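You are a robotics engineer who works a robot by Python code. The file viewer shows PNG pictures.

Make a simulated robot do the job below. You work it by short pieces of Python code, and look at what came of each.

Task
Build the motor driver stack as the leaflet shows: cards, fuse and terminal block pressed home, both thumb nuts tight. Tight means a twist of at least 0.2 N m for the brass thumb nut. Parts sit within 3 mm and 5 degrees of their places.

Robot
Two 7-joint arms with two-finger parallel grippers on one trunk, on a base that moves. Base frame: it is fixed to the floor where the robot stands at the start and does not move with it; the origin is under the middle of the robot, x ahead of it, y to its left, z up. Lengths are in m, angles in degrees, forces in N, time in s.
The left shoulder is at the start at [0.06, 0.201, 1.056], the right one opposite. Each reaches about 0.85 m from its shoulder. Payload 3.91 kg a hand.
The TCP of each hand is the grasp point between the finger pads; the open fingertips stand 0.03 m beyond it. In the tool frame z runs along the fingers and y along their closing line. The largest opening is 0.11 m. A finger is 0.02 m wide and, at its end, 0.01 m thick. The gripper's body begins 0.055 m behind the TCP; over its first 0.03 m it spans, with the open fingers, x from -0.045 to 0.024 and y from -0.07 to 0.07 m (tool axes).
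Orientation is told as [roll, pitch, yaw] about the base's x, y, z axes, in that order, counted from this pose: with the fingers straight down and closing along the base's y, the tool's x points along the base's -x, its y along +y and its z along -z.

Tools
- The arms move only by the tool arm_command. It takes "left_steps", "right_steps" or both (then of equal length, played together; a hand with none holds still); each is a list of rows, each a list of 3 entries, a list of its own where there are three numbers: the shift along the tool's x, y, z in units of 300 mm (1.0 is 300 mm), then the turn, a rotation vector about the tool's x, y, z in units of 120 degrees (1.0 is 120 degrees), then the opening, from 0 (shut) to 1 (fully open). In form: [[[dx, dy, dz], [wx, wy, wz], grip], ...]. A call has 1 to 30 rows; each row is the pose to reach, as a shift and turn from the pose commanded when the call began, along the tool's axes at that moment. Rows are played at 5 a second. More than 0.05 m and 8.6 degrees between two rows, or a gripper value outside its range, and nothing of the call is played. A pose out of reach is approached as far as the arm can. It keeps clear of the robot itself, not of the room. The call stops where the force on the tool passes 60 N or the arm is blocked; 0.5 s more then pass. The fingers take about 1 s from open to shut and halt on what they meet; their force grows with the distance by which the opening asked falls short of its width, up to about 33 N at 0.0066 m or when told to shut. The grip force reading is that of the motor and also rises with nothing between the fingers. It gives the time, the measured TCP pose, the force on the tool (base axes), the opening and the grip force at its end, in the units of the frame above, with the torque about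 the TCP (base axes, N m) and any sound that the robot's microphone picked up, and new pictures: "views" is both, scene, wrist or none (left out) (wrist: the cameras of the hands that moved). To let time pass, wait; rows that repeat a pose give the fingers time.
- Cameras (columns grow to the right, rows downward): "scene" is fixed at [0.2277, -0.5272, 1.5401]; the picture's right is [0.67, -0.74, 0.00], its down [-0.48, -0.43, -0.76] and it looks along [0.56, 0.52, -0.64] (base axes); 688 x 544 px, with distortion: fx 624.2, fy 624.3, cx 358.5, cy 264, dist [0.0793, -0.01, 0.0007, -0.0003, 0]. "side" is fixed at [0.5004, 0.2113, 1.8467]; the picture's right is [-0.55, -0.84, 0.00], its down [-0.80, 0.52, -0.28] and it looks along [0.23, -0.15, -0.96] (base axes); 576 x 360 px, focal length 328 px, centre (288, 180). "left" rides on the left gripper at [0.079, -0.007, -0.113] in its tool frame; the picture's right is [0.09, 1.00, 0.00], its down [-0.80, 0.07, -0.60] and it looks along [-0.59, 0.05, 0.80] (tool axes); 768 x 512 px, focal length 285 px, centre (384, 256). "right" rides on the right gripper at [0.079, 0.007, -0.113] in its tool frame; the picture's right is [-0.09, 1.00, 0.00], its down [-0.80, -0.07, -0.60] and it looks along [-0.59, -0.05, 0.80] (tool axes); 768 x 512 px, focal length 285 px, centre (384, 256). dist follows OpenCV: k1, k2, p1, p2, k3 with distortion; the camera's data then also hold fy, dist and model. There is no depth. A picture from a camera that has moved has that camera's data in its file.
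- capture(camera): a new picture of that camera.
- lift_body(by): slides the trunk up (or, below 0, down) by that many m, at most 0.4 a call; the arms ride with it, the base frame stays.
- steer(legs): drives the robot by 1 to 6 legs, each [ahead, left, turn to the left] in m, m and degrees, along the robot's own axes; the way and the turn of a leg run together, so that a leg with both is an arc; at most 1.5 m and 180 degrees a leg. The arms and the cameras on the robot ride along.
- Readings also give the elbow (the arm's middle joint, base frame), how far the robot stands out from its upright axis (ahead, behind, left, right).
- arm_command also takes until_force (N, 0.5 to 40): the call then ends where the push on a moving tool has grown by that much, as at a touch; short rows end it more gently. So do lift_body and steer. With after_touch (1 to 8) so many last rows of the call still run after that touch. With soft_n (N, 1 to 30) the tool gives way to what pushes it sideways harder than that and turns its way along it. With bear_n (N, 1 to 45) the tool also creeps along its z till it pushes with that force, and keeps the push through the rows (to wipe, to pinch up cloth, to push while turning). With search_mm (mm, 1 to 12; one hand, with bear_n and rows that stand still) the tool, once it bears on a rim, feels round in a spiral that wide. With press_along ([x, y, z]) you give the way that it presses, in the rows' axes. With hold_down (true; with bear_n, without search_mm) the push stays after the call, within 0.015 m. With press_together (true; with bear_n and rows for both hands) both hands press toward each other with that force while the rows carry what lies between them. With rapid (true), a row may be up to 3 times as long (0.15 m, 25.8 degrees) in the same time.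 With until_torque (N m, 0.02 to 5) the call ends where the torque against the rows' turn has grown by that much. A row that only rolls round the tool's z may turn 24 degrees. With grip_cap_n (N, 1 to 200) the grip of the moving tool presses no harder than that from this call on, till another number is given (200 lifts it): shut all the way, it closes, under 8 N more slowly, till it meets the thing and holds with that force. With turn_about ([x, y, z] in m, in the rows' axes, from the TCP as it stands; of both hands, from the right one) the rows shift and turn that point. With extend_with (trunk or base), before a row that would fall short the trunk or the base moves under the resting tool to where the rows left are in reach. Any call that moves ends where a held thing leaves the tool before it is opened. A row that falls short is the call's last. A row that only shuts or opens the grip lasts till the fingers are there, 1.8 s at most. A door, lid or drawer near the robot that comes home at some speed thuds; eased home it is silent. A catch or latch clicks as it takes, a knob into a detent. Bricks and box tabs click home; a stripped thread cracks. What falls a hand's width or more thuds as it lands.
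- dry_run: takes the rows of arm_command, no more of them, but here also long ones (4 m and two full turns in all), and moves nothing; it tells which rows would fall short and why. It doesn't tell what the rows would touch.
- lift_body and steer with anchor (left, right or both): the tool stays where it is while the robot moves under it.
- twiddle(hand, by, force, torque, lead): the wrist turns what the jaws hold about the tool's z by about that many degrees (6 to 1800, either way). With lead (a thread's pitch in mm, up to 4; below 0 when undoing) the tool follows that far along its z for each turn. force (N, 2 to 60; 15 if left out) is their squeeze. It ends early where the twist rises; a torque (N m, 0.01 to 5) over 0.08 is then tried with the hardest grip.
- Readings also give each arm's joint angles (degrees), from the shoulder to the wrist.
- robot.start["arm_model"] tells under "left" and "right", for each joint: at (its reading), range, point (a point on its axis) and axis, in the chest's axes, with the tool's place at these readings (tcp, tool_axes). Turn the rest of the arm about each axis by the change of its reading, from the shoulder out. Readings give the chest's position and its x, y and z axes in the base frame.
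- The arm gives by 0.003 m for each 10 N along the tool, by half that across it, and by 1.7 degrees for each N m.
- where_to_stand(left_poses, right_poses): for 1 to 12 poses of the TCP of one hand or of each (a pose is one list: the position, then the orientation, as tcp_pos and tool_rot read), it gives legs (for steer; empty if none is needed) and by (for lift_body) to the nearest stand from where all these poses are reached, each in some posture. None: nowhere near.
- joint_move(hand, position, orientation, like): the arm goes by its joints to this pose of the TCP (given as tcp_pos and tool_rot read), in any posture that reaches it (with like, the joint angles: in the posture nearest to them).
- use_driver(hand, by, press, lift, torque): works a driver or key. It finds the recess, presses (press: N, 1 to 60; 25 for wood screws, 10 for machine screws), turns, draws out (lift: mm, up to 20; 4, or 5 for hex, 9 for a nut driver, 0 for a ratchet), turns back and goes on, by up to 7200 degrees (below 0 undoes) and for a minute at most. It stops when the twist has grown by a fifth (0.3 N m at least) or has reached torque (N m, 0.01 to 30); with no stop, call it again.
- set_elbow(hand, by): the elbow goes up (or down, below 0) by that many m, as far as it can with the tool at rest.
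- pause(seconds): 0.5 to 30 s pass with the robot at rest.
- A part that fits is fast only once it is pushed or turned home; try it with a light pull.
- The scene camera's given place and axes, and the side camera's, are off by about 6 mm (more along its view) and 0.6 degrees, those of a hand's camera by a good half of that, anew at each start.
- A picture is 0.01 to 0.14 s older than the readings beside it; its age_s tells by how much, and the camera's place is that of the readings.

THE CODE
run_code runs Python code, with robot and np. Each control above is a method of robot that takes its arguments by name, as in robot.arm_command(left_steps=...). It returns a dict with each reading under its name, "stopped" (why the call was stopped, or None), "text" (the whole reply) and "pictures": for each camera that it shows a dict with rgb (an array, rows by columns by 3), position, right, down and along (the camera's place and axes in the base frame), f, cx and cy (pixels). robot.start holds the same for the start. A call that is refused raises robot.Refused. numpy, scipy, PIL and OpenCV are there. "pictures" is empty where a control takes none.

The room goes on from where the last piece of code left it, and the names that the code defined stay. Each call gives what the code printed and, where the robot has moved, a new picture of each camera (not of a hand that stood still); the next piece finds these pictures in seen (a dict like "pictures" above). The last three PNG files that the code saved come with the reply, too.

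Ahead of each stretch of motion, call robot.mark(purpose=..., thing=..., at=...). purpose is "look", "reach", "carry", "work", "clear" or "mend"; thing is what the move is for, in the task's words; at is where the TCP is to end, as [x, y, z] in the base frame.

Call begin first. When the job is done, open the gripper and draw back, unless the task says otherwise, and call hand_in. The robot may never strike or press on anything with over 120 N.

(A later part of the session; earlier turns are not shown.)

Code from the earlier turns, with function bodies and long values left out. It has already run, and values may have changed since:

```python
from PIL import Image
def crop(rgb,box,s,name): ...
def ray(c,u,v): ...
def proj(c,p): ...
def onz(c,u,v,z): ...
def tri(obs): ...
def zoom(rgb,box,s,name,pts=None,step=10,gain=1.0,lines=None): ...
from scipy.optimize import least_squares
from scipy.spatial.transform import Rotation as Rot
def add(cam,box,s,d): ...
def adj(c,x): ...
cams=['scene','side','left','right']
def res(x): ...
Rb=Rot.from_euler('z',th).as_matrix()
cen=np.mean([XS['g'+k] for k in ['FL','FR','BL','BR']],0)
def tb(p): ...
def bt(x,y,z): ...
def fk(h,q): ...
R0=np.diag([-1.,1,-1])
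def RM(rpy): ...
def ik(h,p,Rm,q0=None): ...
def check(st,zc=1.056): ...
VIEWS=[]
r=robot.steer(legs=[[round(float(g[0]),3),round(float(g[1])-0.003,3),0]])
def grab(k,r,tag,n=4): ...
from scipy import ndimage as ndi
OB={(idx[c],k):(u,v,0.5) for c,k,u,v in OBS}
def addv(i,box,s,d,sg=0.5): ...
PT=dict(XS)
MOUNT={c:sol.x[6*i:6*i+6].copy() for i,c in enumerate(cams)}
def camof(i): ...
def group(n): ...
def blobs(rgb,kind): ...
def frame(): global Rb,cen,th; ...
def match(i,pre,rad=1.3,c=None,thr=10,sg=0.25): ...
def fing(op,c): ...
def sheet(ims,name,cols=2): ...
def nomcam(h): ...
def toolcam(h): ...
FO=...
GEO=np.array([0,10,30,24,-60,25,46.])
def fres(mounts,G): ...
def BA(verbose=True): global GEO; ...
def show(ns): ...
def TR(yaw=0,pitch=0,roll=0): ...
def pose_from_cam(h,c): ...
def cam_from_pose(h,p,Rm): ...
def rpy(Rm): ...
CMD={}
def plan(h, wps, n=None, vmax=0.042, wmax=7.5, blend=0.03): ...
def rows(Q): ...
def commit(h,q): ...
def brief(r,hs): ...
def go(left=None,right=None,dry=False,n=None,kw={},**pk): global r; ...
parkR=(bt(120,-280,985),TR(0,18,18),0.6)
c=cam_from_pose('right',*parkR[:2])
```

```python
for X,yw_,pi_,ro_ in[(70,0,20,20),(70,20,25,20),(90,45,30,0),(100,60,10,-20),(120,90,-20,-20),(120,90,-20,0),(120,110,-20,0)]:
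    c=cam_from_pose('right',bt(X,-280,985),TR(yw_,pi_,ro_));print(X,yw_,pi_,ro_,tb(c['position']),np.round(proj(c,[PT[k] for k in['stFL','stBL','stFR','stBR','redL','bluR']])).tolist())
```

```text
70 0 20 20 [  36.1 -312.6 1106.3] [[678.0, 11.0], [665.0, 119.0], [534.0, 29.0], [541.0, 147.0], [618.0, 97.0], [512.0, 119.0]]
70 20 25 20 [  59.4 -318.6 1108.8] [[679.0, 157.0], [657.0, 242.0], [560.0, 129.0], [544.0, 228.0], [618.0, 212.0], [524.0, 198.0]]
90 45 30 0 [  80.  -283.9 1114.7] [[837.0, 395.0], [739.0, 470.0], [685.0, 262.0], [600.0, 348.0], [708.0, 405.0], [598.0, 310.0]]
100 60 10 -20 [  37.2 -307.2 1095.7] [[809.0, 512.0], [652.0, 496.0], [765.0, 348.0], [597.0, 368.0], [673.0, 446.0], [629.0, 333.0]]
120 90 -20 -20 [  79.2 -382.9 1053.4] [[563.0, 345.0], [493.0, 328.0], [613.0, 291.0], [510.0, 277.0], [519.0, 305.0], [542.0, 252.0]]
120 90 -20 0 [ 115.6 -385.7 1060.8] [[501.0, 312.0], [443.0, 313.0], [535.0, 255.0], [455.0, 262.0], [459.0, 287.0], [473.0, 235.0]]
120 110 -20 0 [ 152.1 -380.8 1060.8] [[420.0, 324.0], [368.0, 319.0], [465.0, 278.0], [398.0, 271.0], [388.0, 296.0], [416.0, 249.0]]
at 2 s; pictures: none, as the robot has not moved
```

```python
def mark(p,t,at): robot.mark(purpose=p,thing=t,at=[round(float(a),4) for a in at])
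parkR=(bt(70,-285,985),TR(12,22,20),0.6)
mark('reach','blue card',bt(87,264,863))
go(left=[(bt(87,264,960),TR(-90),0.4),(bt(87,264,905),TR(-90),0.3)],right=[parkR])
vl=grab('left',r,'hovB');vr=grab('right',r,'park');iL=len(VIEWS)-2;iR=iL+1
zoom(vl['rgb'],(230,90,560,310),4,'a.png',gain=1.2,lines=fing(.033+2*GEO[0]/1000,toolcam('left')),pts=proj(camof(iL),[PT[k] for k in['cBL','cYL','cYR','cRL','cRR','spFL','spFR','spBL','spBR','tmC','dot4','dot5']]))
```

```text
left tcp [ 88.  264.1 905.1] [ -0.1   -0.3  -89.94] cmd [ 87. 264. 905.] F [-0.8  1.3  0.8] T [-0.05  0.02  0.03] open 0.0331 grip 0.0 q [2.9, 45.4, 17.2, 87.7, -38.0, 58.3, -75.9]
right tcp [  70.2 -284.9  986.5] [20.2  22.   11.86] cmd [  70. -285.  985.] F [ 0.4 -0.5  0.4] T [ 0.02 -0.    0.03] open 0.0659 grip 0.1 q [14.5, 17.8, -19.4, 99.1, -0.9, 80.9, -19.3]
stopped: None | chest axes: [[1.0, -0.0001, -0.002], [0.0001, 1.0, 0.0005], [0.002, -0.0005, 1.0]] {}
Traceback (most recent call last):
  File "code18", line 7, in <module>
    zoom(vl['rgb'],(230,90,560,310),4,'a.png',gain=1.2,lines=fing(.033+2*GEO[0]/1000,toolcam('left')),pts=proj(camof(iL),[PT[k] for k in['cBL','cYL','cYR','cRL','cRR','spFL','spFR','spBL','spBR','tmC','dot4','dot5']]))
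                                                                                                               ~~~~~^^^^
  File "code12", line 23, in camof
    v=VIEWS[i];return adj(v['c'],MOUNT[v['cam']]+v['d'])
                                                 ~^^^^^
KeyError: 'd'
at 8 s; pictures: scene, right, left, side
```

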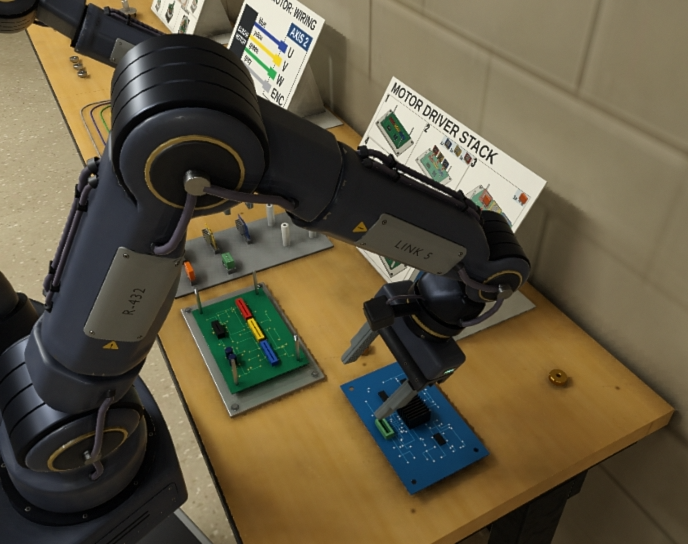

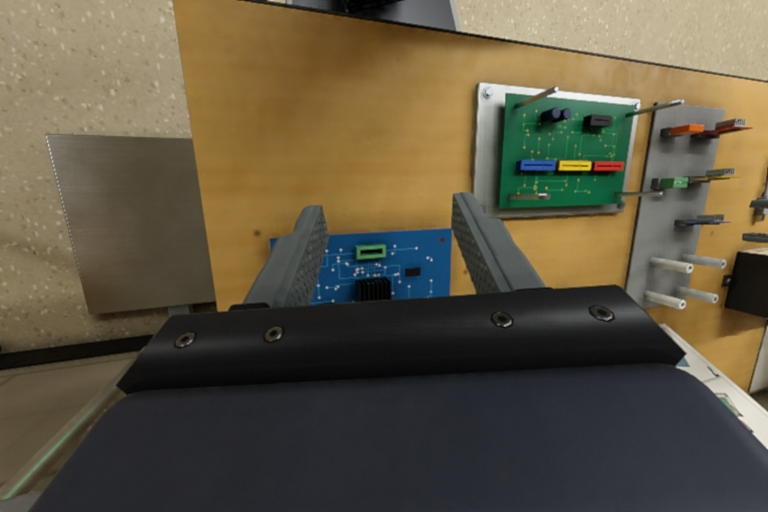

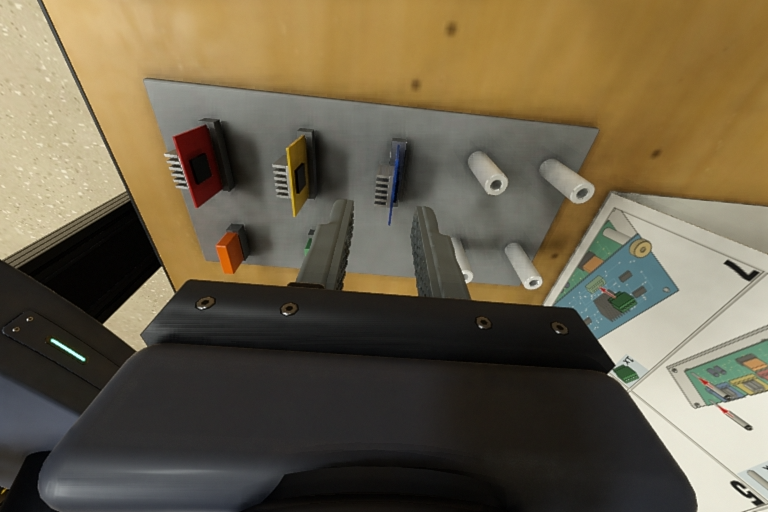

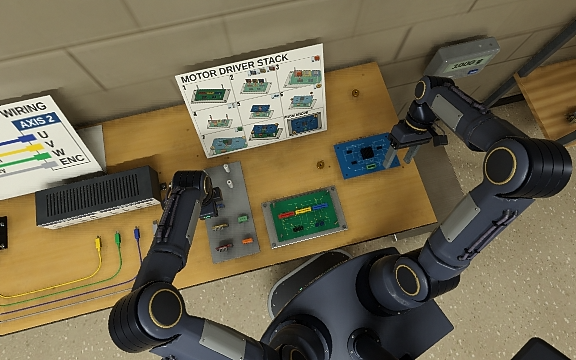

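```python
_grab=grab
def grab(k,r,tag,n=4):
    v=_grab(k,r,tag,n);v['d']=np.zeros(6);return v
for v in VIEWS: v.setdefault('d',np.zeros(6))
print(iL,iR)
zoom(vl['rgb'],(260,115,450,255),7,'a.png',gain=1.2,pts=proj(camof(iL),[PT[k] for k in['cBL','cYL','cYR']]))
zoom(vl['rgb'],(135,65,275,285),6,'b.png',gain=1.3)
zoom(vl['rgb'],(400,15,680,300),4,'c.png',gain=1.0)
```

```text
6 7
at 8 s; pictures: a.png, b.png, c.png
```

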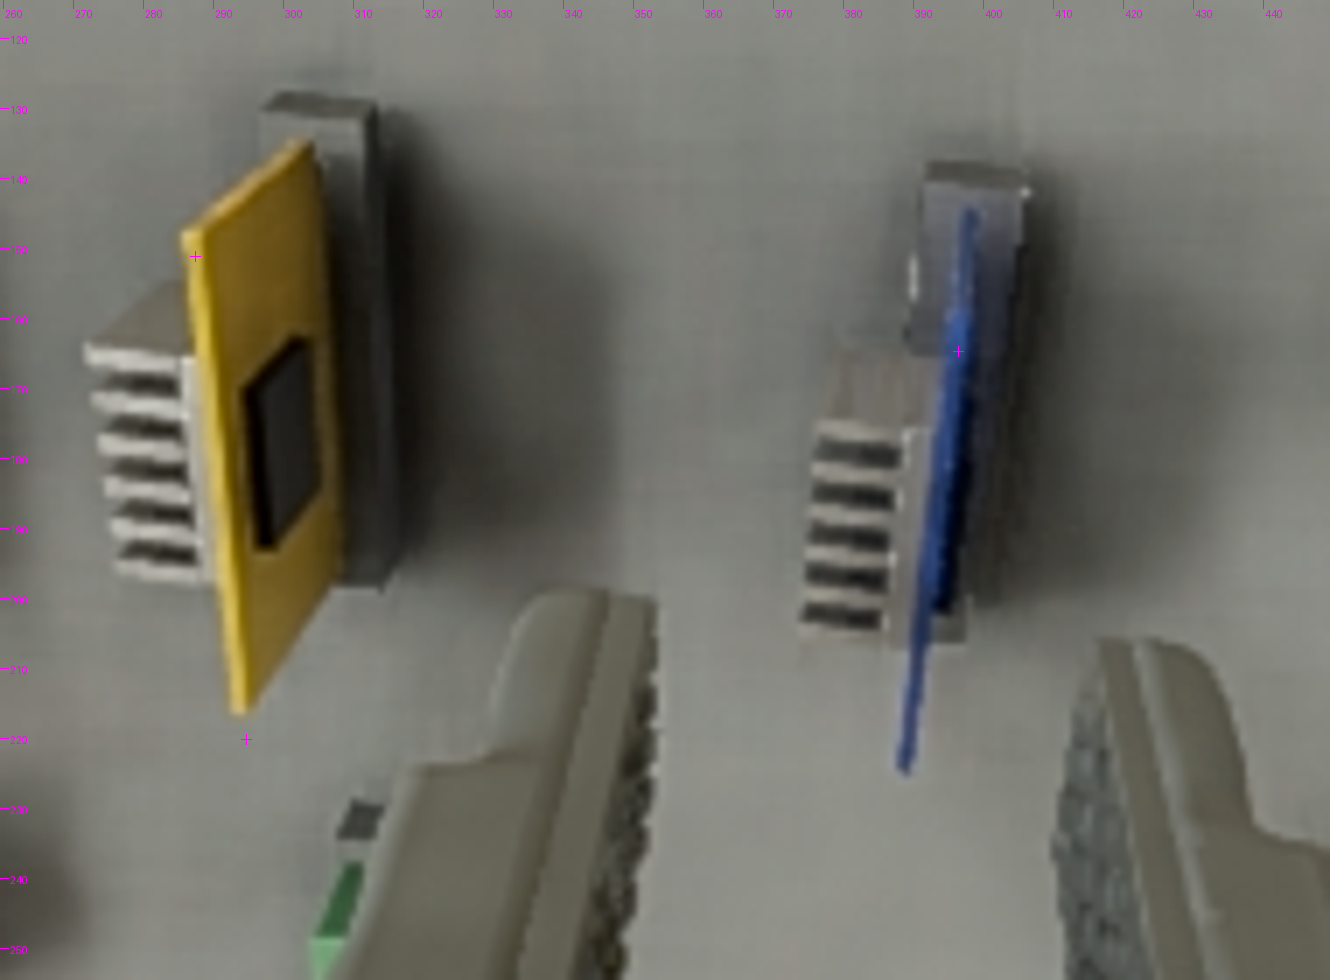

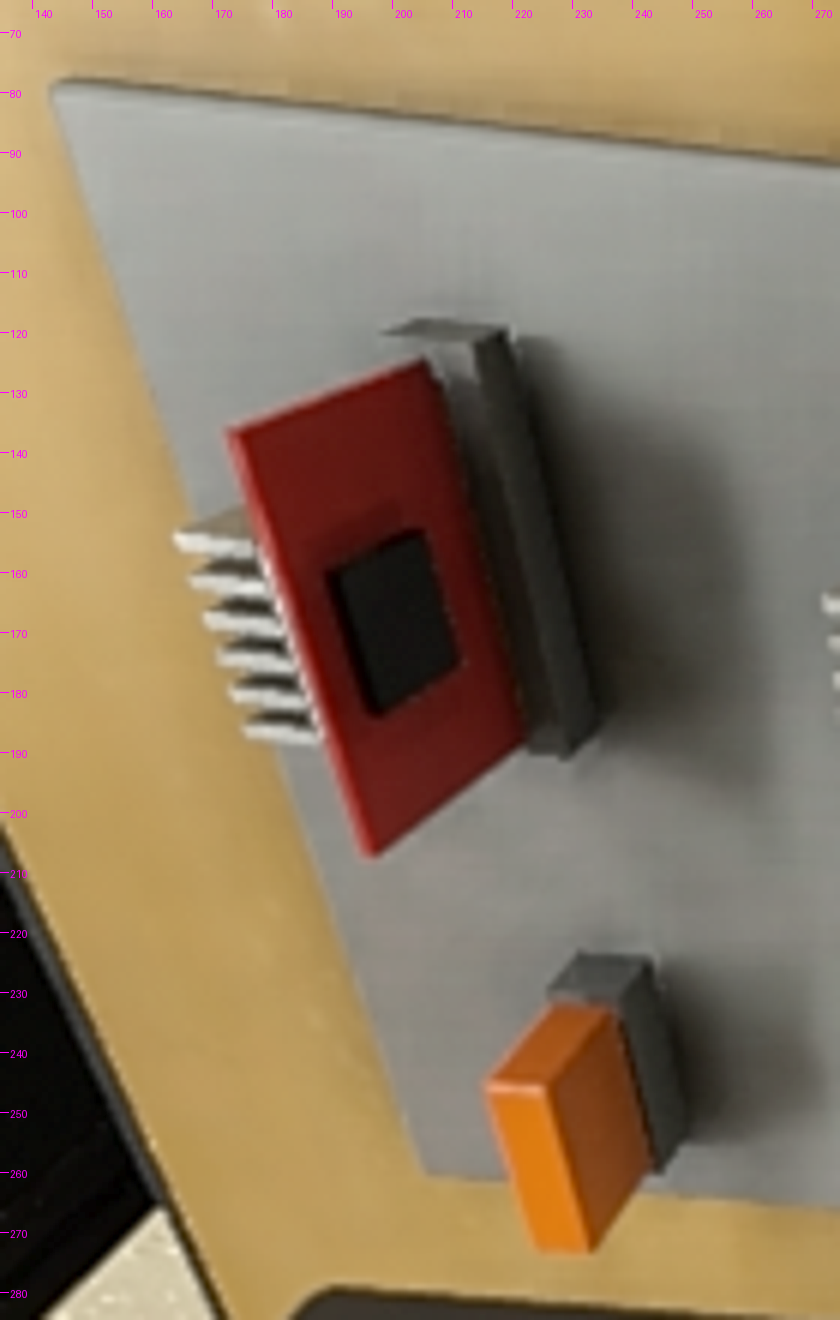

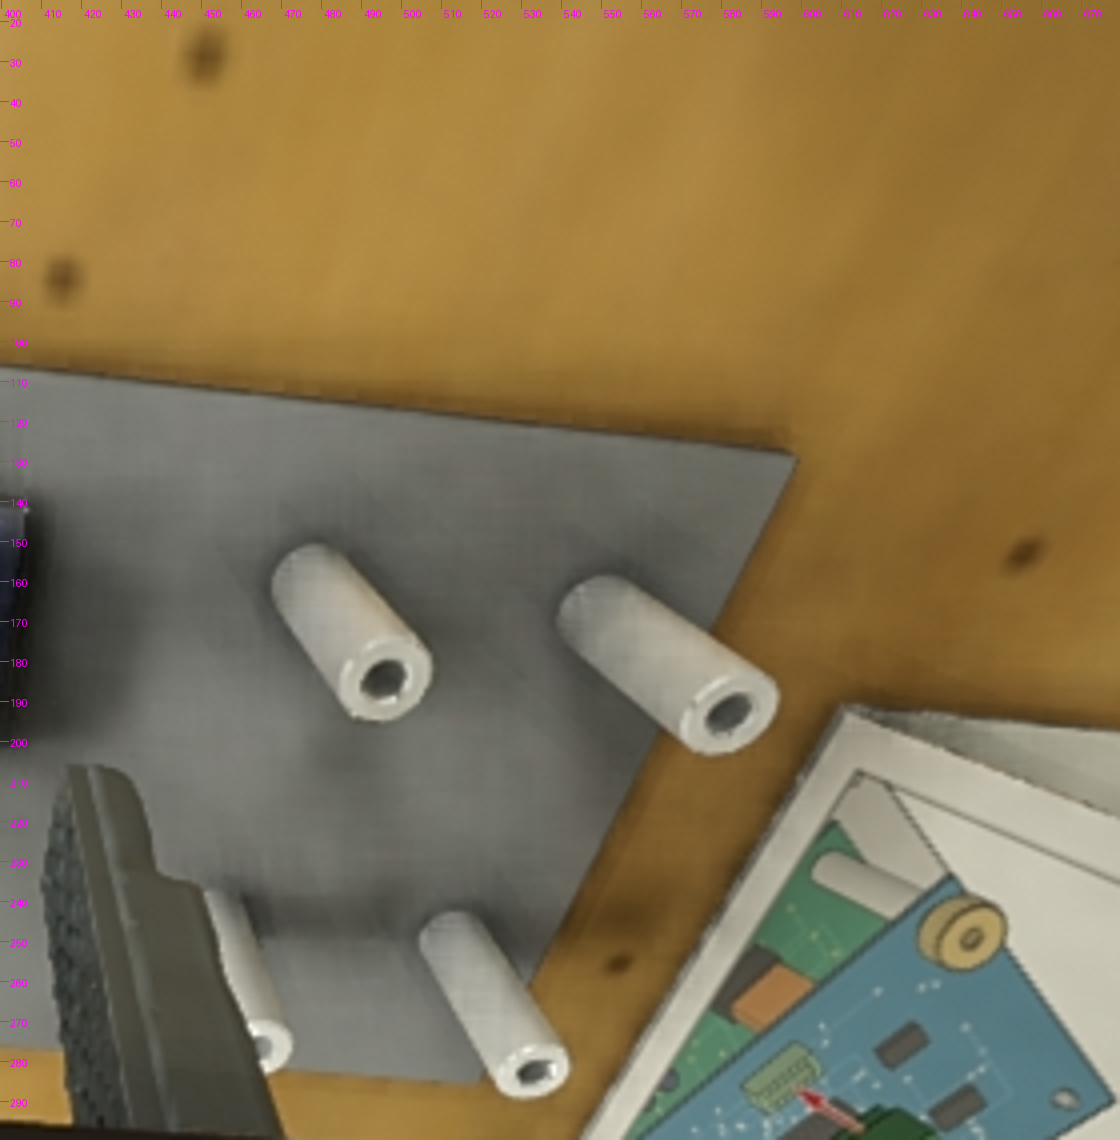

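```python
addv(6,(260,115),7,dict(cYL=(191,233),cYR=(239,713),cBL=(958,314),cBR=(904,773)),0.4)
addv(6,(135,65),6,dict(tFL=(50,88),tFR=(424,1174),cRL=(232,432),cRR=(372,856),fzFL=(486,1083),fzBL=(548,1087),fzBR=(592,1252),fzFR=(537,1250)),0.4)
addv(6,(400,15),4,dict(dot5=(205,56),dot4=(63,280),tBL=(797,457),dot3=(1024,555),dot2=(619,964),spFL=(384,679),spBL=(729,712),spBR=(533,1071),spFR=(259,1047)),0.4)
FO['left']+=[(.033,'n',-1,260+656.5/7-.5,115+597.5/7-.5),(.033,'n',1,260+1097.5/7-.5,115+639.5/7-.5)]
OB.pop((2,'cRL'))
print(match(7,'gp',2),match(7,'bp',2))
BA(False);print(match(7,'gp',1),match(7,'bp',1))
zoom(vr['rgb'],(465,70,645,230),7,'a.png',gain=1.2,pts=proj(camof(7),[PT[k] for k in PT]))
zoom(vr['rgb'],(620,90,768,320),5,'b.png',gain=1.2,pts=proj(camof(7),[PT[k] for k in PT]))
zoom(vr['rgb'],(240,180,480,310),5,'c.png',gain=1.4,pts=proj(camof(7),[PT[k] for k in PT]))
```

```text
33 18
scene [ 0.6  2.  -4.7  9.5  0.2  0.4] [1.5 1.5 1.7 1.3 1.4 1. ]
side [ 0.4  1.6 -1.2 -4.1  3.9  1.7] [3.  3.2 2.  3.  2.8 1.4]
left [  0.8   1.1  -1.9   4.3   0.1 -11.4] [0.2 0.5 0.9 1.4 1.1 0.7]
right [-2.1  0.9  9.1  3.6 -0.   5.5] [0.1 0.5 0.9 1.3 0.9 0.7]
{'b': 816.4, 'card': 848.7, 'dot': 800.8, 'fu': 830.2, 'fz': 838.5, 'g': 820.5, 'nut': 813.4, 'p': 806.9, 'slot': 828.4, 'sp': 853.3, 't': 806.0, 'tm': 832.7}
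GEO [  1.1   9.5  29.6  22.7 -64.4  25.6  46.6] finger res 0.74 [ 0.7 -0.5 -0.4 -0.4]
33 17
at 8 s; pictures: a.png, b.png, c.png
```

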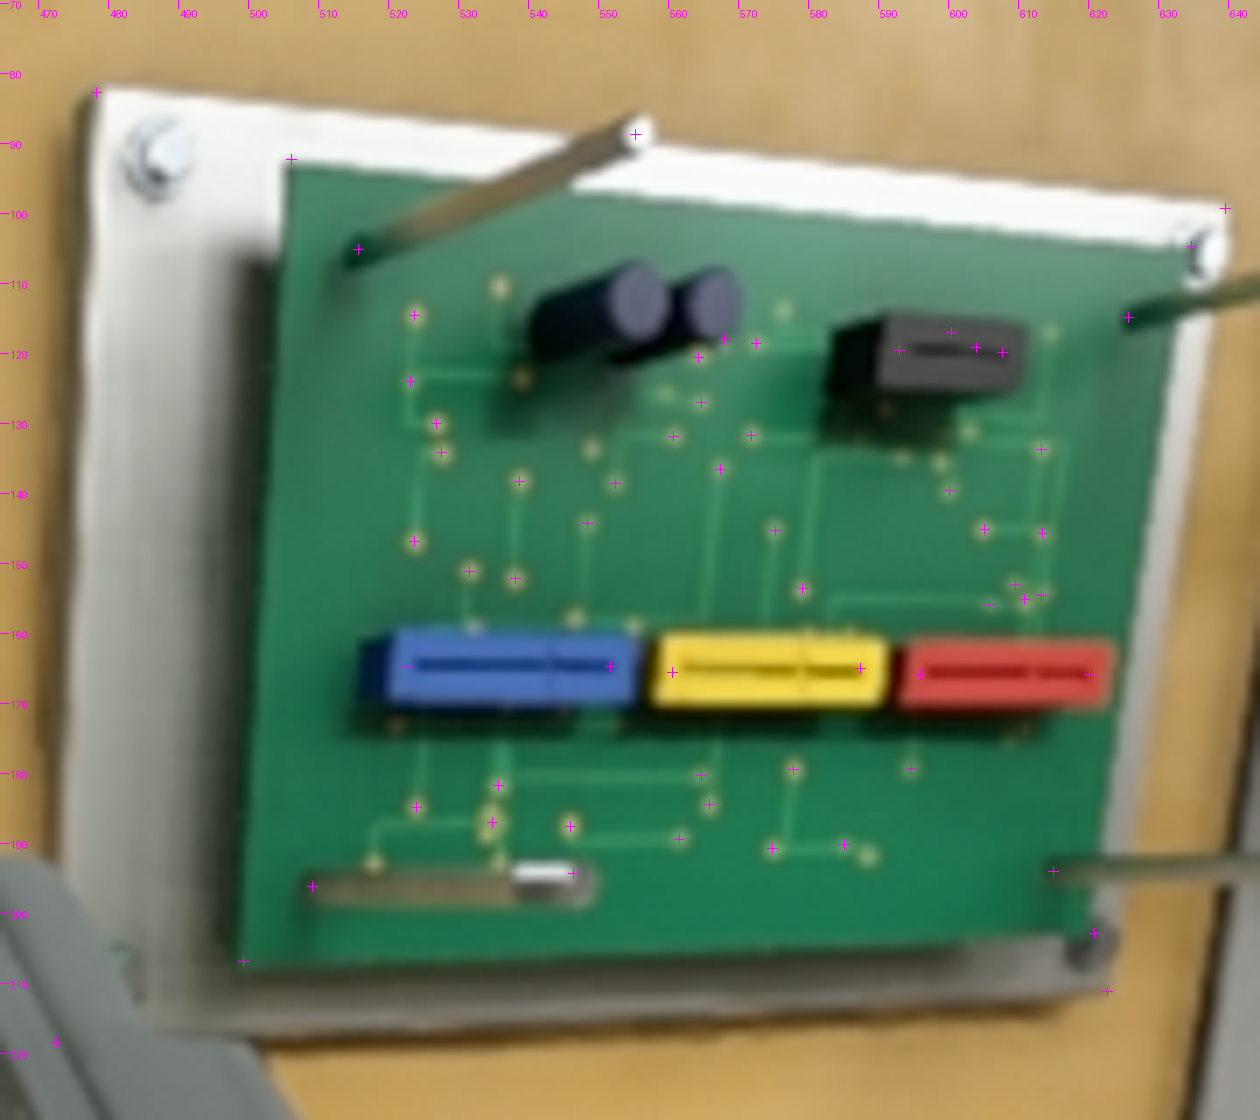

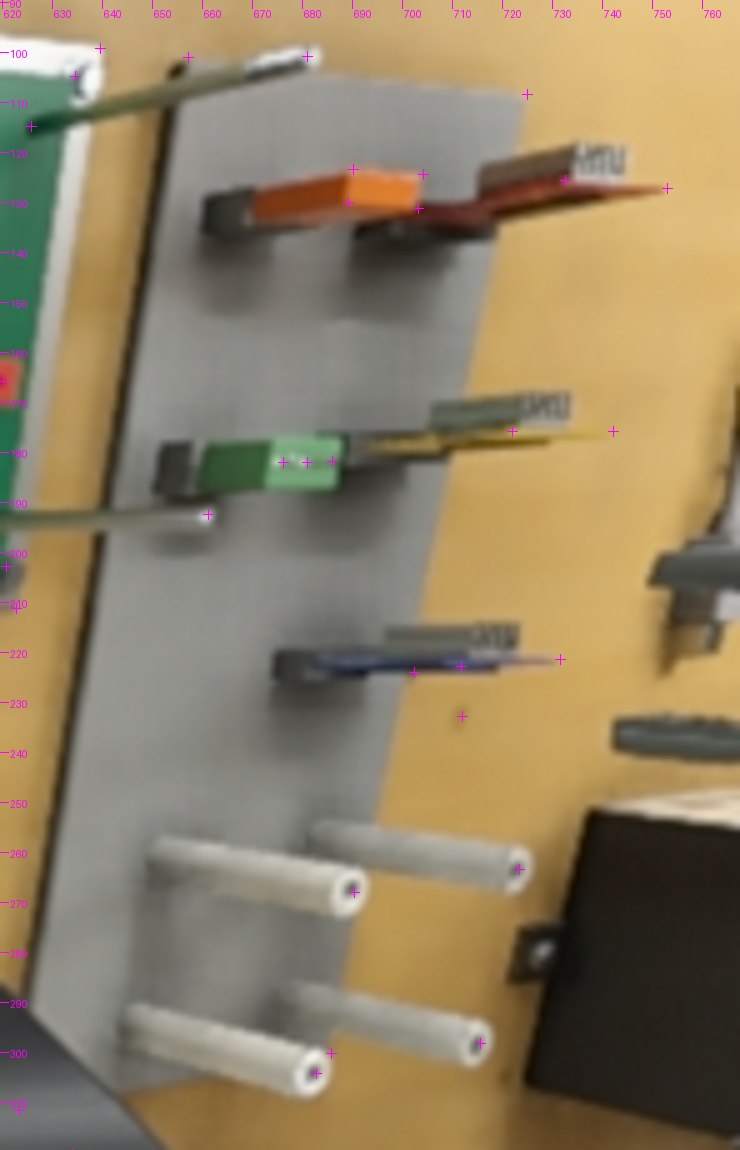

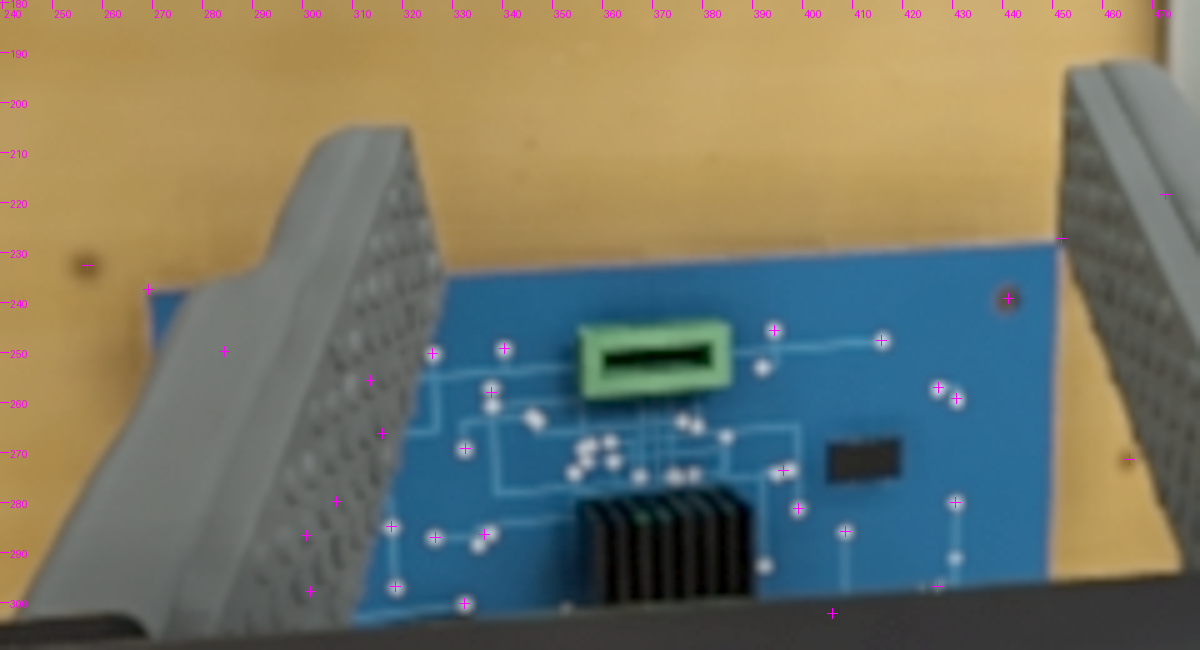

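```python
addv(7,(465,70),7,dict(gFR=(285,163),gBR=(239,965),stFR=(638,133),stBR=(580,883),bluR=(413,665),bluL=(613,666),yelR=(681,668),yelL=(863,670),redR=(922,671),redL=(1092,674),fuR=(908,348),fuL=(1003,351),sbFR=(355,253),sbBR=(312,888),sbFL=(1130,318),sbBL=(1055,871)),0.5)
addv(7,(620,90),5,dict(spFR=(349,890),spFL=(517,868),spBR=(312,1072),spBL=(478,1043),stFL=(312,55),stBL=(207,516),cRL=(665,188),cYL=(606,434),cBL=(558,660),tmC=(305,462),fzFR=(349,170),fzBR=(348,205),fzFL=(423,176),fzBL=(421,210),dot5=(461,717)),0.5)
addv(7,(240,180),5,dict(hFL=(1008,298),dot6=(85,267),dot=(1128,460),bFR=(148,292)))
FO['right']+=[(.066,'n',-1,240+407.5/5-.5,180+126.5/5-.5),(.066,'n',1,240+1066.5/5-.5,180+68.5/5-.5)]
for k in['gp%d'%j for j in range(40)]:
    q=tb(PT[k])
    if q[0]<-40 and 15<q[1]<55:
        for i in range(len(VIEWS)): OB.pop((i,k),None)
        PT.pop(k);print('drop',k,q)
BA();frame();show([n for n in sorted(PT) if n[:2] not in('gp','bp')])
c=camof(6);p,Rm=pose_from_cam('left',c);print('true',tb(p),rpy(Rm),'cmd',tb(CMD['left'][0]))
def Z(box,s,X,Y): return box[0]+(X+.5)/s-.5,box[1]+(Y+.5)/s-.5
def onplane(c,uv,axis,val):
    d=Rb.T@ray(c,*uv);o=Rb.T@(c['position']-np.r_[cen[:2],0])*1000
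    return np.round(o+d*(val-o[axis])/d[axis],1)
zc=PT['cBL'][2]*1000;b=((260,115),7)
print('yellow hs',[onplane(c,Z(*b,*q),1,274.5) for q in[(84,345),(186,357),(165,280)]])
print('blue hs',[onplane(c,Z(*b,*q),1,274.5) for q in[(816,420),(930,428),(828,350)]],onplane(c,Z(*b,800,636),1,254.5))
print('blue card',[onplane(c,Z(*b,*q),1,tb(PT['cBL'])[1]) for q in[(949,313),(967,314),(969,210)]])
print('yellow card',[onplane(c,Z(*b,*q),1,tb(PT['cYL'])[1]) for q in[(181,232),(200,235),(305,143)]])
xy=tb(PT['cYL'])[0]
print('chip',[onplane(c,Z(*b,*q),0,xy+0.8) for q in[(243,385),(256,548)]],[onplane(c,Z(*b,*q),0,xy+3) for q in[(262,388),(277,549),(309,338),(321,440)]])
print('holder',[onplane(c,Z(*b,*q),2,812) for q in[(924,180),(1028,190)]],[onplane(c,Z(*b,*q),2,PT['tFL'][2]*1000) for q in[(928,160),(1020,167)]])
```

```text
drop gp7 [-43.5  42.6 820.5]
drop gp9 [-41.3  48.7 820.5]
0 left start 82 rms 0.26 [-0.1 -0.4 -0.1  1.2 -0.6  0.6] []
1 right start 50 rms 0.29 [ 0.5  0.1 -0.4 -0.7  0.4 -1.3] []
2 left drv 19 rms 0.30 [ 0.1  0.5  0.8 -0.   0.3 -0.5] []
3 right drv 121 rms 0.24 [ 1.  -0.4  0.4  1.1 -0.9 -1.9] [('stBR', [-1.4, 0.7])]
4 scene start 113 rms 0.27 [ 0.  0. -0.  0.  0.  0.] [('bp31', [-1.1, -1.2])]
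5 side start 34 rms 0.21 [ 0.  0. -0. -0.  0.  0.] []
6 left hovB 21 rms 0.17 [ 0.4  1.1  0.3 -0.3  0.2 -0.5] []
7 right park 85 rms 0.20 [-0.4 -0.1 -0.4 -0.5  1.3  0.9] []
scene [ 0.6  1.2 -4.7  8.8  0.2  0.6] [1.5 1.4 1.7 1.2 1.4 1. ]
side [ 0.4  1.4 -1.1 -4.2  3.9  1.5] [3.  3.2 1.9 3.  2.7 1.4]
left [  0.8   1.1  -1.9   4.2   0.  -11.5] [0.2 0.5 0.9 1.4 1.1 0.7]
right [-2.1  0.8  9.2  3.5  0.1  5.5] [0.1 0.5 0.9 1.3 0.9 0.6]
{'b': 816.6, 'card': 848.4, 'dot': 800.7, 'fu': 831.0, 'fz': 838.4, 'g': 820.6, 'nut': 813.5, 'p': 807.0, 'slot': 829.1, 'sp': 853.0, 't': 805.8, 'tm': 832.6}
GEO [  1.1   9.5  29.7  22.7 -64.3  25.6  46.6] finger res 0.72 [ 0.7 -0.5 -0.3 -0.4]
yaw -18.944802749869808 [0.619  0.0686 0.8206]
bBL [ 206.  -156.5  816.6]; bBR [ 205.9 -352.6  816.6]; bFL [  82.3 -156.7  816.6]; bFR [  82.7 -352.1  816.6]; bluL [ 13.8 -34.2 829.1]; bluR [ 14.2 -75.4 829.1]; cBL [ 92.7 287.  848.4]; cBR [ 92.7 241.6 848.4]; cRL [-37.  287.2 848.4]; cRR [-36.9 242.  848.4]; cYL [ 27.9 287.5 848.4]; cYR [ 27.8 241.7 848.5]; dot [ 141.5 -126.8  800.7]; dot2 [256.  196.5 800.7]; dot3 [288.2 295.7 800.7]; dot4 [102.1 322.1 800.7]; dot5 [118.7 352.8 800.7]; dot6 [  79.2 -364.8  800.7]; fuL [-38.5  41.6 831. ]; fuR [-37.7  18.8 831. ]; fzBL [-30.4 204.6 838.5]; fzBR [-30.6 176.2 838.4]; fzFL [-38.8 204.  838.4]; fzFR [-38.7 175.5 838.4]; gBL [ 61.4  98.3 820.6]; gBR [ 61.4 -97.8 820.6]; gFL [-61.4  97.3 820.6]; gFR [-61.4 -97.8 820.6]; hBL [ 193.2 -170.   816.6]; hBR [ 193.1 -339.7  816.6]; hFL [  95.4 -169.8  816.6]; hFR [  95.5 -339.3  816.6]; nut1 [151.3 -97.5 813.5]; nut2 [ 381.5 -292.2  813.5]; pBL [ 74.  124.4 807. ]; pBR [  74.4 -123.5  807. ]; pFL [-73.8 124.8 807. ]; pFR [ -73.6 -123.6  807. ]; redL [ 14.   75.6 829.1]; redR [ 14.3  34.6 829. ]; sbBL [ 49.3  85.1 820.6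]; sbBR [ 49.1 -84.5 820.6]; sbFL [-48.8  84.3 820.6]; sbFR [-49.4 -84.1 820.6]; spBL [209.5 279.6 853. ]; spBR [209.4 204.5 853. ]; spFL [154.5 279.5 853. ]; spFR [154.8 204.8 853. ]; stBL [ 48.5  84.5 872.2]; stBR [ 47.9 -84.6 874.7]; stFL [-49.1  85.  876.3]; stFR [-49.  -84.2 872.8]; tBL [233.2 308.8 805.8]; tBR [233.5 160.1 805.8]; tFL [-73.9 308.4 805.8]; tFR [-74.2 160.4 805.8]; tmC [ 35.  189.6 832.6]; tmL [ 34.9 199.9 832.6]; tmR [ 35.1 179.6 832.6]; yelL [ 13.7  20.5 829.1]; yelR [ 14.2 -20.6 829.1]
true [ 87.4 261.9 905.2] [ -0.19  -0.32 -90.04] cmd [ 86.9 263.4 905. ]
yellow hs [array([ 15.2, 274.5, 842.2]), array([ 24.4, 274.5, 842.7]), array([ 16.7, 274.5, 822.8])]
blue hs [array([ 81.2, 274.5, 843. ]), array([ 91.7, 274.5, 842.3]), array([ 81.8, 274.5, 824. ])] [ 81.4 254.5 846.6]
blue card [array([ 91.8, 287. , 848.3]), array([ 93.4, 287. , 848.1]), array([ 94.5, 287. , 815.9])]
yellow card [array([ 27.1, 287.5, 848.9]), array([ 28.7, 287.5, 849.2]), array([ 30.2, 287.5, 818.4])]
chip [array([ 28.7, 271.7, 840.8]), array([ 28.7, 255.9, 841.5])] [array([ 30.9, 272.2, 842.5]), array([ 30.9, 256.4, 842.2]), array([ 30.9, 270.9, 824.9]), array([ 30.9, 259.8, 823. ])]
holder [array([ 89.9, 288.4, 812. ]), array([100.4, 288.4, 812. ])] [array([ 90.3, 288.8, 805.8]), array([ 99.8, 289. , 805.8])]
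at 8 s; pictures: none, as the robot has not moved
```

```python
def sync(h,i):
    p,Rm=pose_from_cam(h,camof(i));print('sync',h,'true',tb(p),rpy(Rm),'cmd was',tb(CMD[h][0]),rpy(CMD[h][1]));CMD[h][0]=p;CMD[h][1]=Rm
def grip(h,g,n=1,**kw):
    global r
    r=robot.arm_command(**{h+'_steps':[[[0,0,0],[0,0,0],g]]*n},**kw);CMD[h][2]=g;brief(r,[h]);return r
def brief(r,hs):
    for h in hs: print(h,'tcp',tb(r[h+'_tcp_pos']),rpy(RM(r[h+'_tool_rot'])),'cmd',tb(CMD[h][0]),'F',np.round(Rb.T@r[h+'_contact_force'],1),'T',np.round(Rb.T@r[h+'_wrist_torque'],2),'open',r[h+'_opening'],'grip',r[h+'_finger_force'])
    known=('t:','left_','right_','trunk travel','robot x','stands out','chest ')
    print('  t',r['t'],'stopped:',r['stopped'],[l for l in r['text'].split('\n') if not l.startswith(known)])
sync('left',6)
mark('reach','blue card',bt(90.2,264.4,855.7))
go(left=[(bt(90.2,264.4,885),TR(-90),0.27),(bt(90.2,264.4,855.7),TR(-90),0.24)],n=5)
grip('left',0)
vl=grab('left',r,'gripB')
zoom(vl['rgb'],(310,150,470,310),7,'a.png',gain=1.3)
```

```text
sync left true [ 87.4 261.9 905.2] [ -0.19  -0.32 -90.04] cmd was [ 86.9 263.4 905. ] [  0.     0.   -90.12]
left tcp [ 90.5 266.3 856.5] [  0.2    0.6  -90.06] cmd [ 90.2 264.4 855.7] F [ 0.4 -0.6  0.4] T [0.03 0.   0.  ] open 0.0269 grip 0.2
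  t 9.5 stopped: None ["left joints allow a turn about the tool's z of: [110.0, -310.0]"]
left tcp [ 90.5 266.2 856.5] [  0.2    0.6  -90.06] cmd [ 90.2 264.4 855.7] F [1.1 2.  2.4] T [ 0.01 -0.04  0.  ] open 0.0136 grip 32.9
  t 10.0 stopped: None ["left joints allow a turn about the tool's z of: [110.0, -310.0]"]
at 10 s; pictures: scene, left, side, a.png
```

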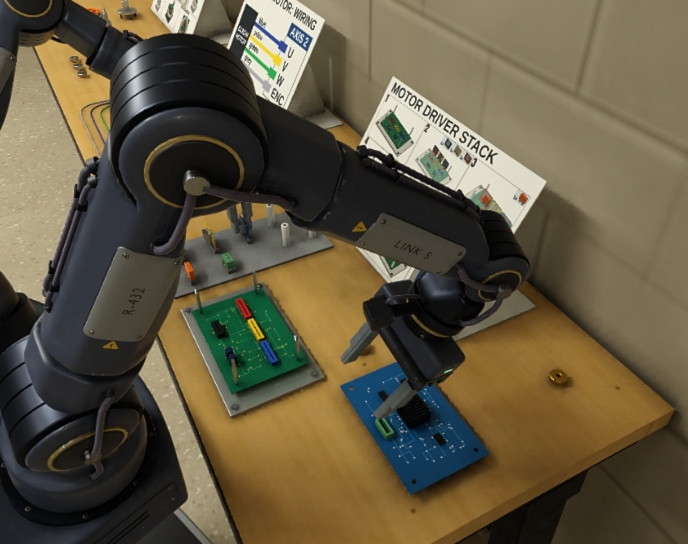

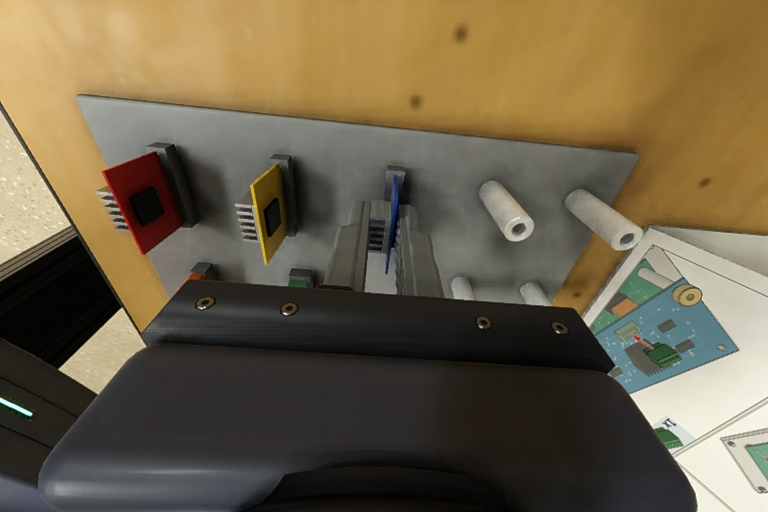

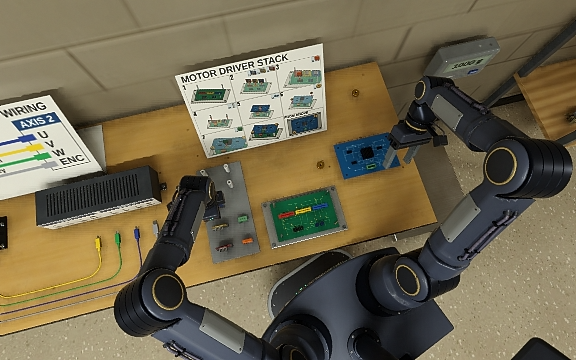

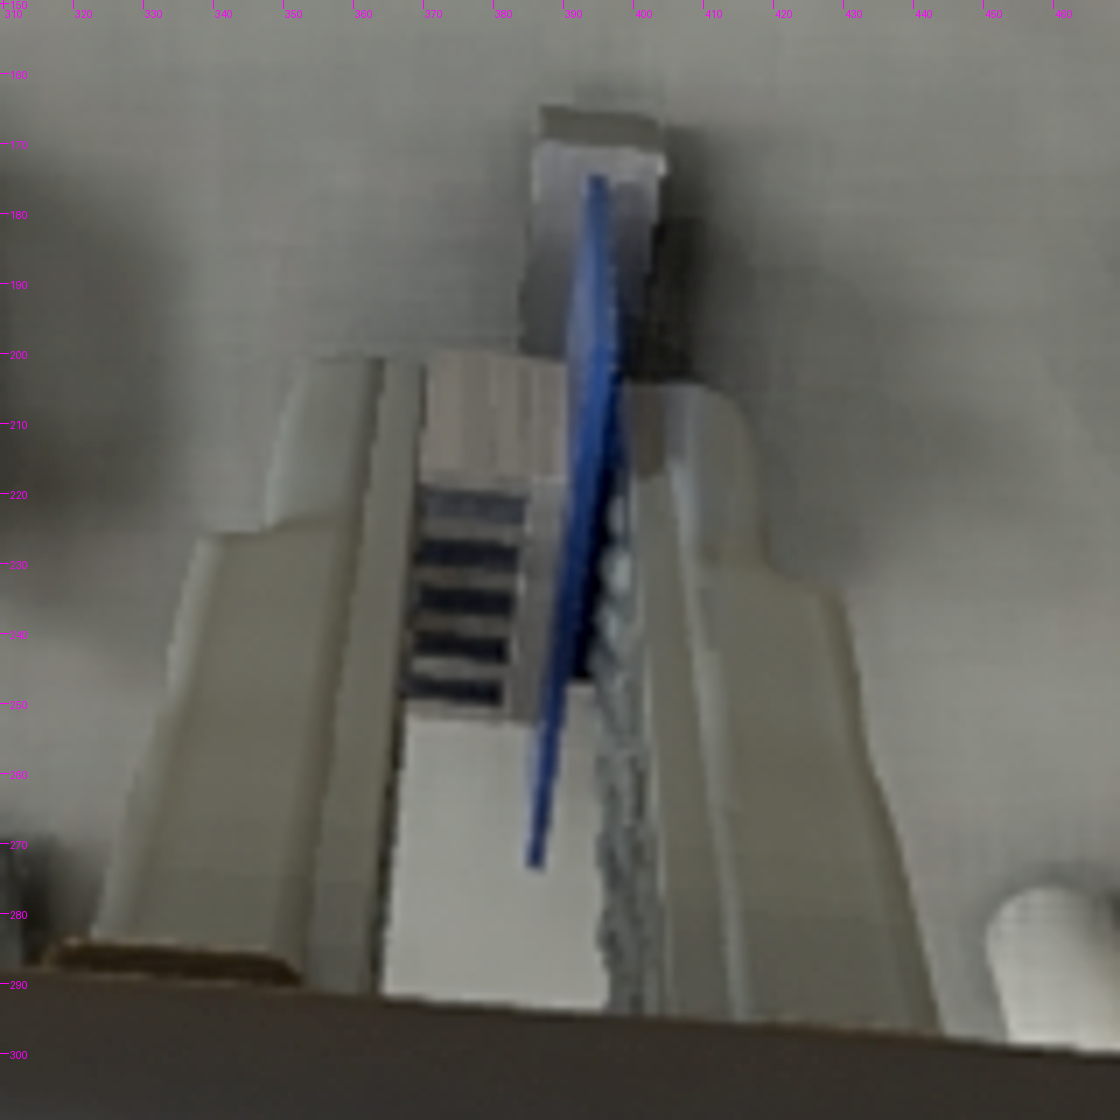

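```python
def darkblob(rgb,uv,sig,rad=5):
    g=rgb.astype(float).mean(2);d=ndi.gaussian_filter(g,sig*2.5)-ndi.gaussian_filter(g,sig)
    x,y=int(round(uv[0])),int(round(uv[1]))
    if not(rad+2<x<g.shape[1]-rad-2 and rad+2<y<g.shape[0]-rad-2): return None
    w=d[y-rad:y+rad+1,x-rad:x+rad+1];j,i=np.unravel_index(w.argmax(),w.shape)
    if i in(0,2*rad) or j in(0,2*rad) or w.max()<4: return None
    y+=j-rad;x+=i-rad
    return (x+0.5*(d[y,x-1]-d[y,x+1])/(d[y,x-1]-2*d[y,x]+d[y,x+1]),y+0.5*(d[y-1,x]-d[y+1,x])/(d[y-1,x]-2*d[y,x]+d[y+1,x]))
def autodark(i,ns):
    c=camof(i);ok=[]
    for k in ns:
        dep=(PT[k]-c['position'])@c['along'];uv=darkblob(VIEWS[i]['rgb'],proj(c,PT[k])[0],max(1,285*0.0016/dep))
        if uv: OB[(i,k)]=(uv[0],uv[1],0.4);ok.append(k)
    return ok
def pnp(i):
    v=VIEWS[i];ks=[k for (ii,k) in OB if ii==i and k in PT];X=np.array([PT[k] for k in ks]);U=np.array([OB[(i,k)] for k in ks])
    f=lambda d:np.r_[((proj(adj(v['c'],MOUNT[v['cam']]+d/1000),X)-U[:,:2])/U[:,2:]).ravel(),d/np.array([1,1,1,1.5,1.5,1.5])]
    s=least_squares(f,v['d']*1000,loss='soft_l1',f_scale=2);v['d']=s.x/1000
    e=s.fun[:-6].reshape(-1,2)*U[:,2:]
    p,Rm=pose_from_cam(v['cam'],camof(i))
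    print('pnp',i,v['tag'],len(ks),'rms %.2f'%np.sqrt((e**2).mean()),np.round(s.x,1),'pose',tb(p),rpy(Rm),[(k,np.round(a,1).tolist()) for k,a in zip(ks,e) if np.hypot(*a)>1.2])
    return p,Rm
print(autodark(8,['dot2','dot3','dot4','dot5','spFL','spBL']));pnp(8)
sheet([zoom(vl['rgb'],(x-25,y-25,x+25,y+25),7,None,gain=1.3,pts=proj(camof(8),[PT[k] for k in PT])) for x,y in np.round(proj(camof(8),[PT[k] for k in['tFL','tBL','cRL','cRR','cYL','cYR','spFL','spBL']]))],'a.png',4)
```

```text
['dot2', 'dot3', 'dot4', 'dot5', 'spFL', 'spBL']
pnp 8 gripB 6 rms 0.25 [-0.3  0.6  0.   0.  -0.7  0.2] pose [ 90.2 264.6 856.8] [  0.02   0.59 -90.01] []
at 10 s; pictures: a.png
```

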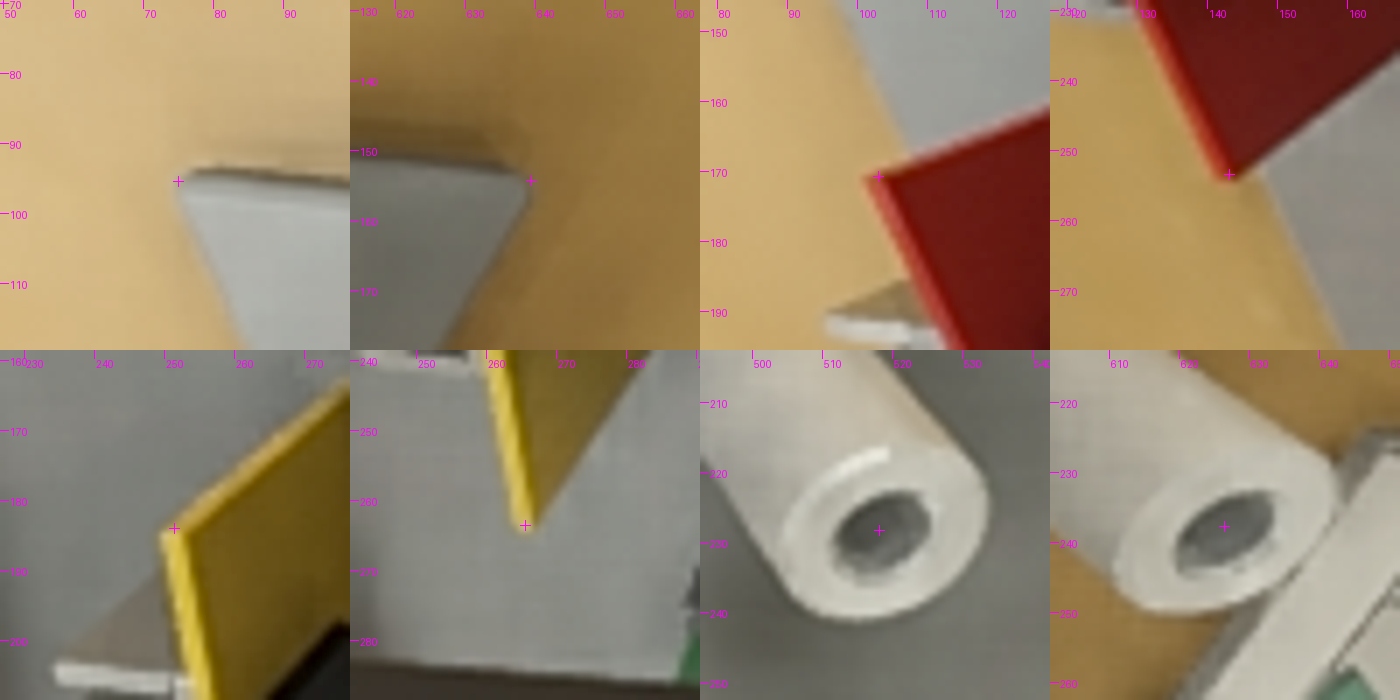

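```python
c=camof(8);p,Rm=pose_from_cam('left',c);b=((310,150),7)
def intool(h,uv,axis,val):
    t=toolcam(h);d=ray(t,*uv);o=t['position']*1000
    return np.round(o+d*(val-o[axis])/d[axis],1)
A=onplane(c,Z(*b,592,350),2,848.4);B=onplane(c,Z(*b,535,868),2,848.4);C=onplane(c,Z(*b,597,176),1,A[1])
print(A,B,C)
for q in(A,B,C): print(np.round(Rm.T@(bt(*q)-p)*1000,1))
CMD['left'][0]=p;CMD['left'][1]=TR(-90,0.3)
mark('carry','blue card',bt(9.6,-54.8,872))
go(left=[(bt(90.2,264.6,925),TR(-90),0),(bt(65,170,945),TR(-90),0),(bt(9.6,-20,945),TR(-90),0),(bt(9.6,-54.8,920),TR(-90),0),(bt(9.6,-54.8,886),TR(-90),0)],blend=0.04)
def look(h,tag,pre=('gp',),dark=()):
    grab(h,r,tag);i=len(VIEWS)-1
    for rad in(4,1.5):
        for q in pre: match(i,q,rad)
        autodark(i,dark)
        if sum(1 for (ii,k) in OB if ii==i)>2: out=pnp(i)
    return i
i=look('left','hovSlotB');vl=VIEWS[i]
zoom(vl['rgb'],(340,130,450,280),8,'a.png',gain=1.4,pts=proj(camof(i),[PT[k] for k in PT]))
j=look('right','hovSlotB',('gp','bp'));vr=VIEWS[j]
zoom(vr['rgb'],(505,125,625,205),10,'b.png',gain=1.4)
```

```text
[ 93.6 286.3 848.4] [ 94.3 241.3 848.4] [ 94.8 286.3 814.6]
[21.6  3.4  8.7]
[-23.4   4.1   8.2]
[21.2  4.6 42.5]
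left tcp [  9.4 -52.8 884.2] [  0.1   -0.1  -90.06] cmd [  9.6 -54.8 886. ] F [-0.1  0.5  0.4] T [-0.03 -0.    0.01] open 0.0136 grip 33.6
  t 13.0 stopped: None ["left joints allow a turn about the tool's z of: [160.0, -270.0]"]
pnp 9 hovSlotB 28 rms 0.40 [-0.7  0.5  0.7 -0.3 -0.7  0.1] pose [  9.4 -54.  885.2] [  0.13  -0.09 -90.06] [('gp31', [2.5, -0.7])]
pnp 9 hovSlotB 27 rms 0.21 [-0.7  0.5  0.7 -0.4 -0.7  0.4] pose [  9.3 -54.  885.3] [  0.14  -0.09 -90.07] []
pnp 10 hovSlotB 53 rms 0.67 [ 0.3 -0.1  0.9  0.4 -0.9 -1.2] pose [  68.7 -285.9  985.6] [20.13 22.05 11.82] [('gp2', [2.5, 3.4]), ('gp23', [-1.7, -2.8]), ('gp25', [-1.6, -2.4]), ('gp28', [2.2, -0.9]), ('bp13', [-1.2, 0.7])]
pnp 10 hovSlotB 49 rms 0.21 [ 0.3 -0.2  0.8  0.  -1.  -1. ] pose [  68.7 -285.9  985.7] [20.12 22.03 11.8 ] [('bp13', [-1.2, 0.7])]
at 13 s; pictures: scene, left, side, a.png, b.png
```

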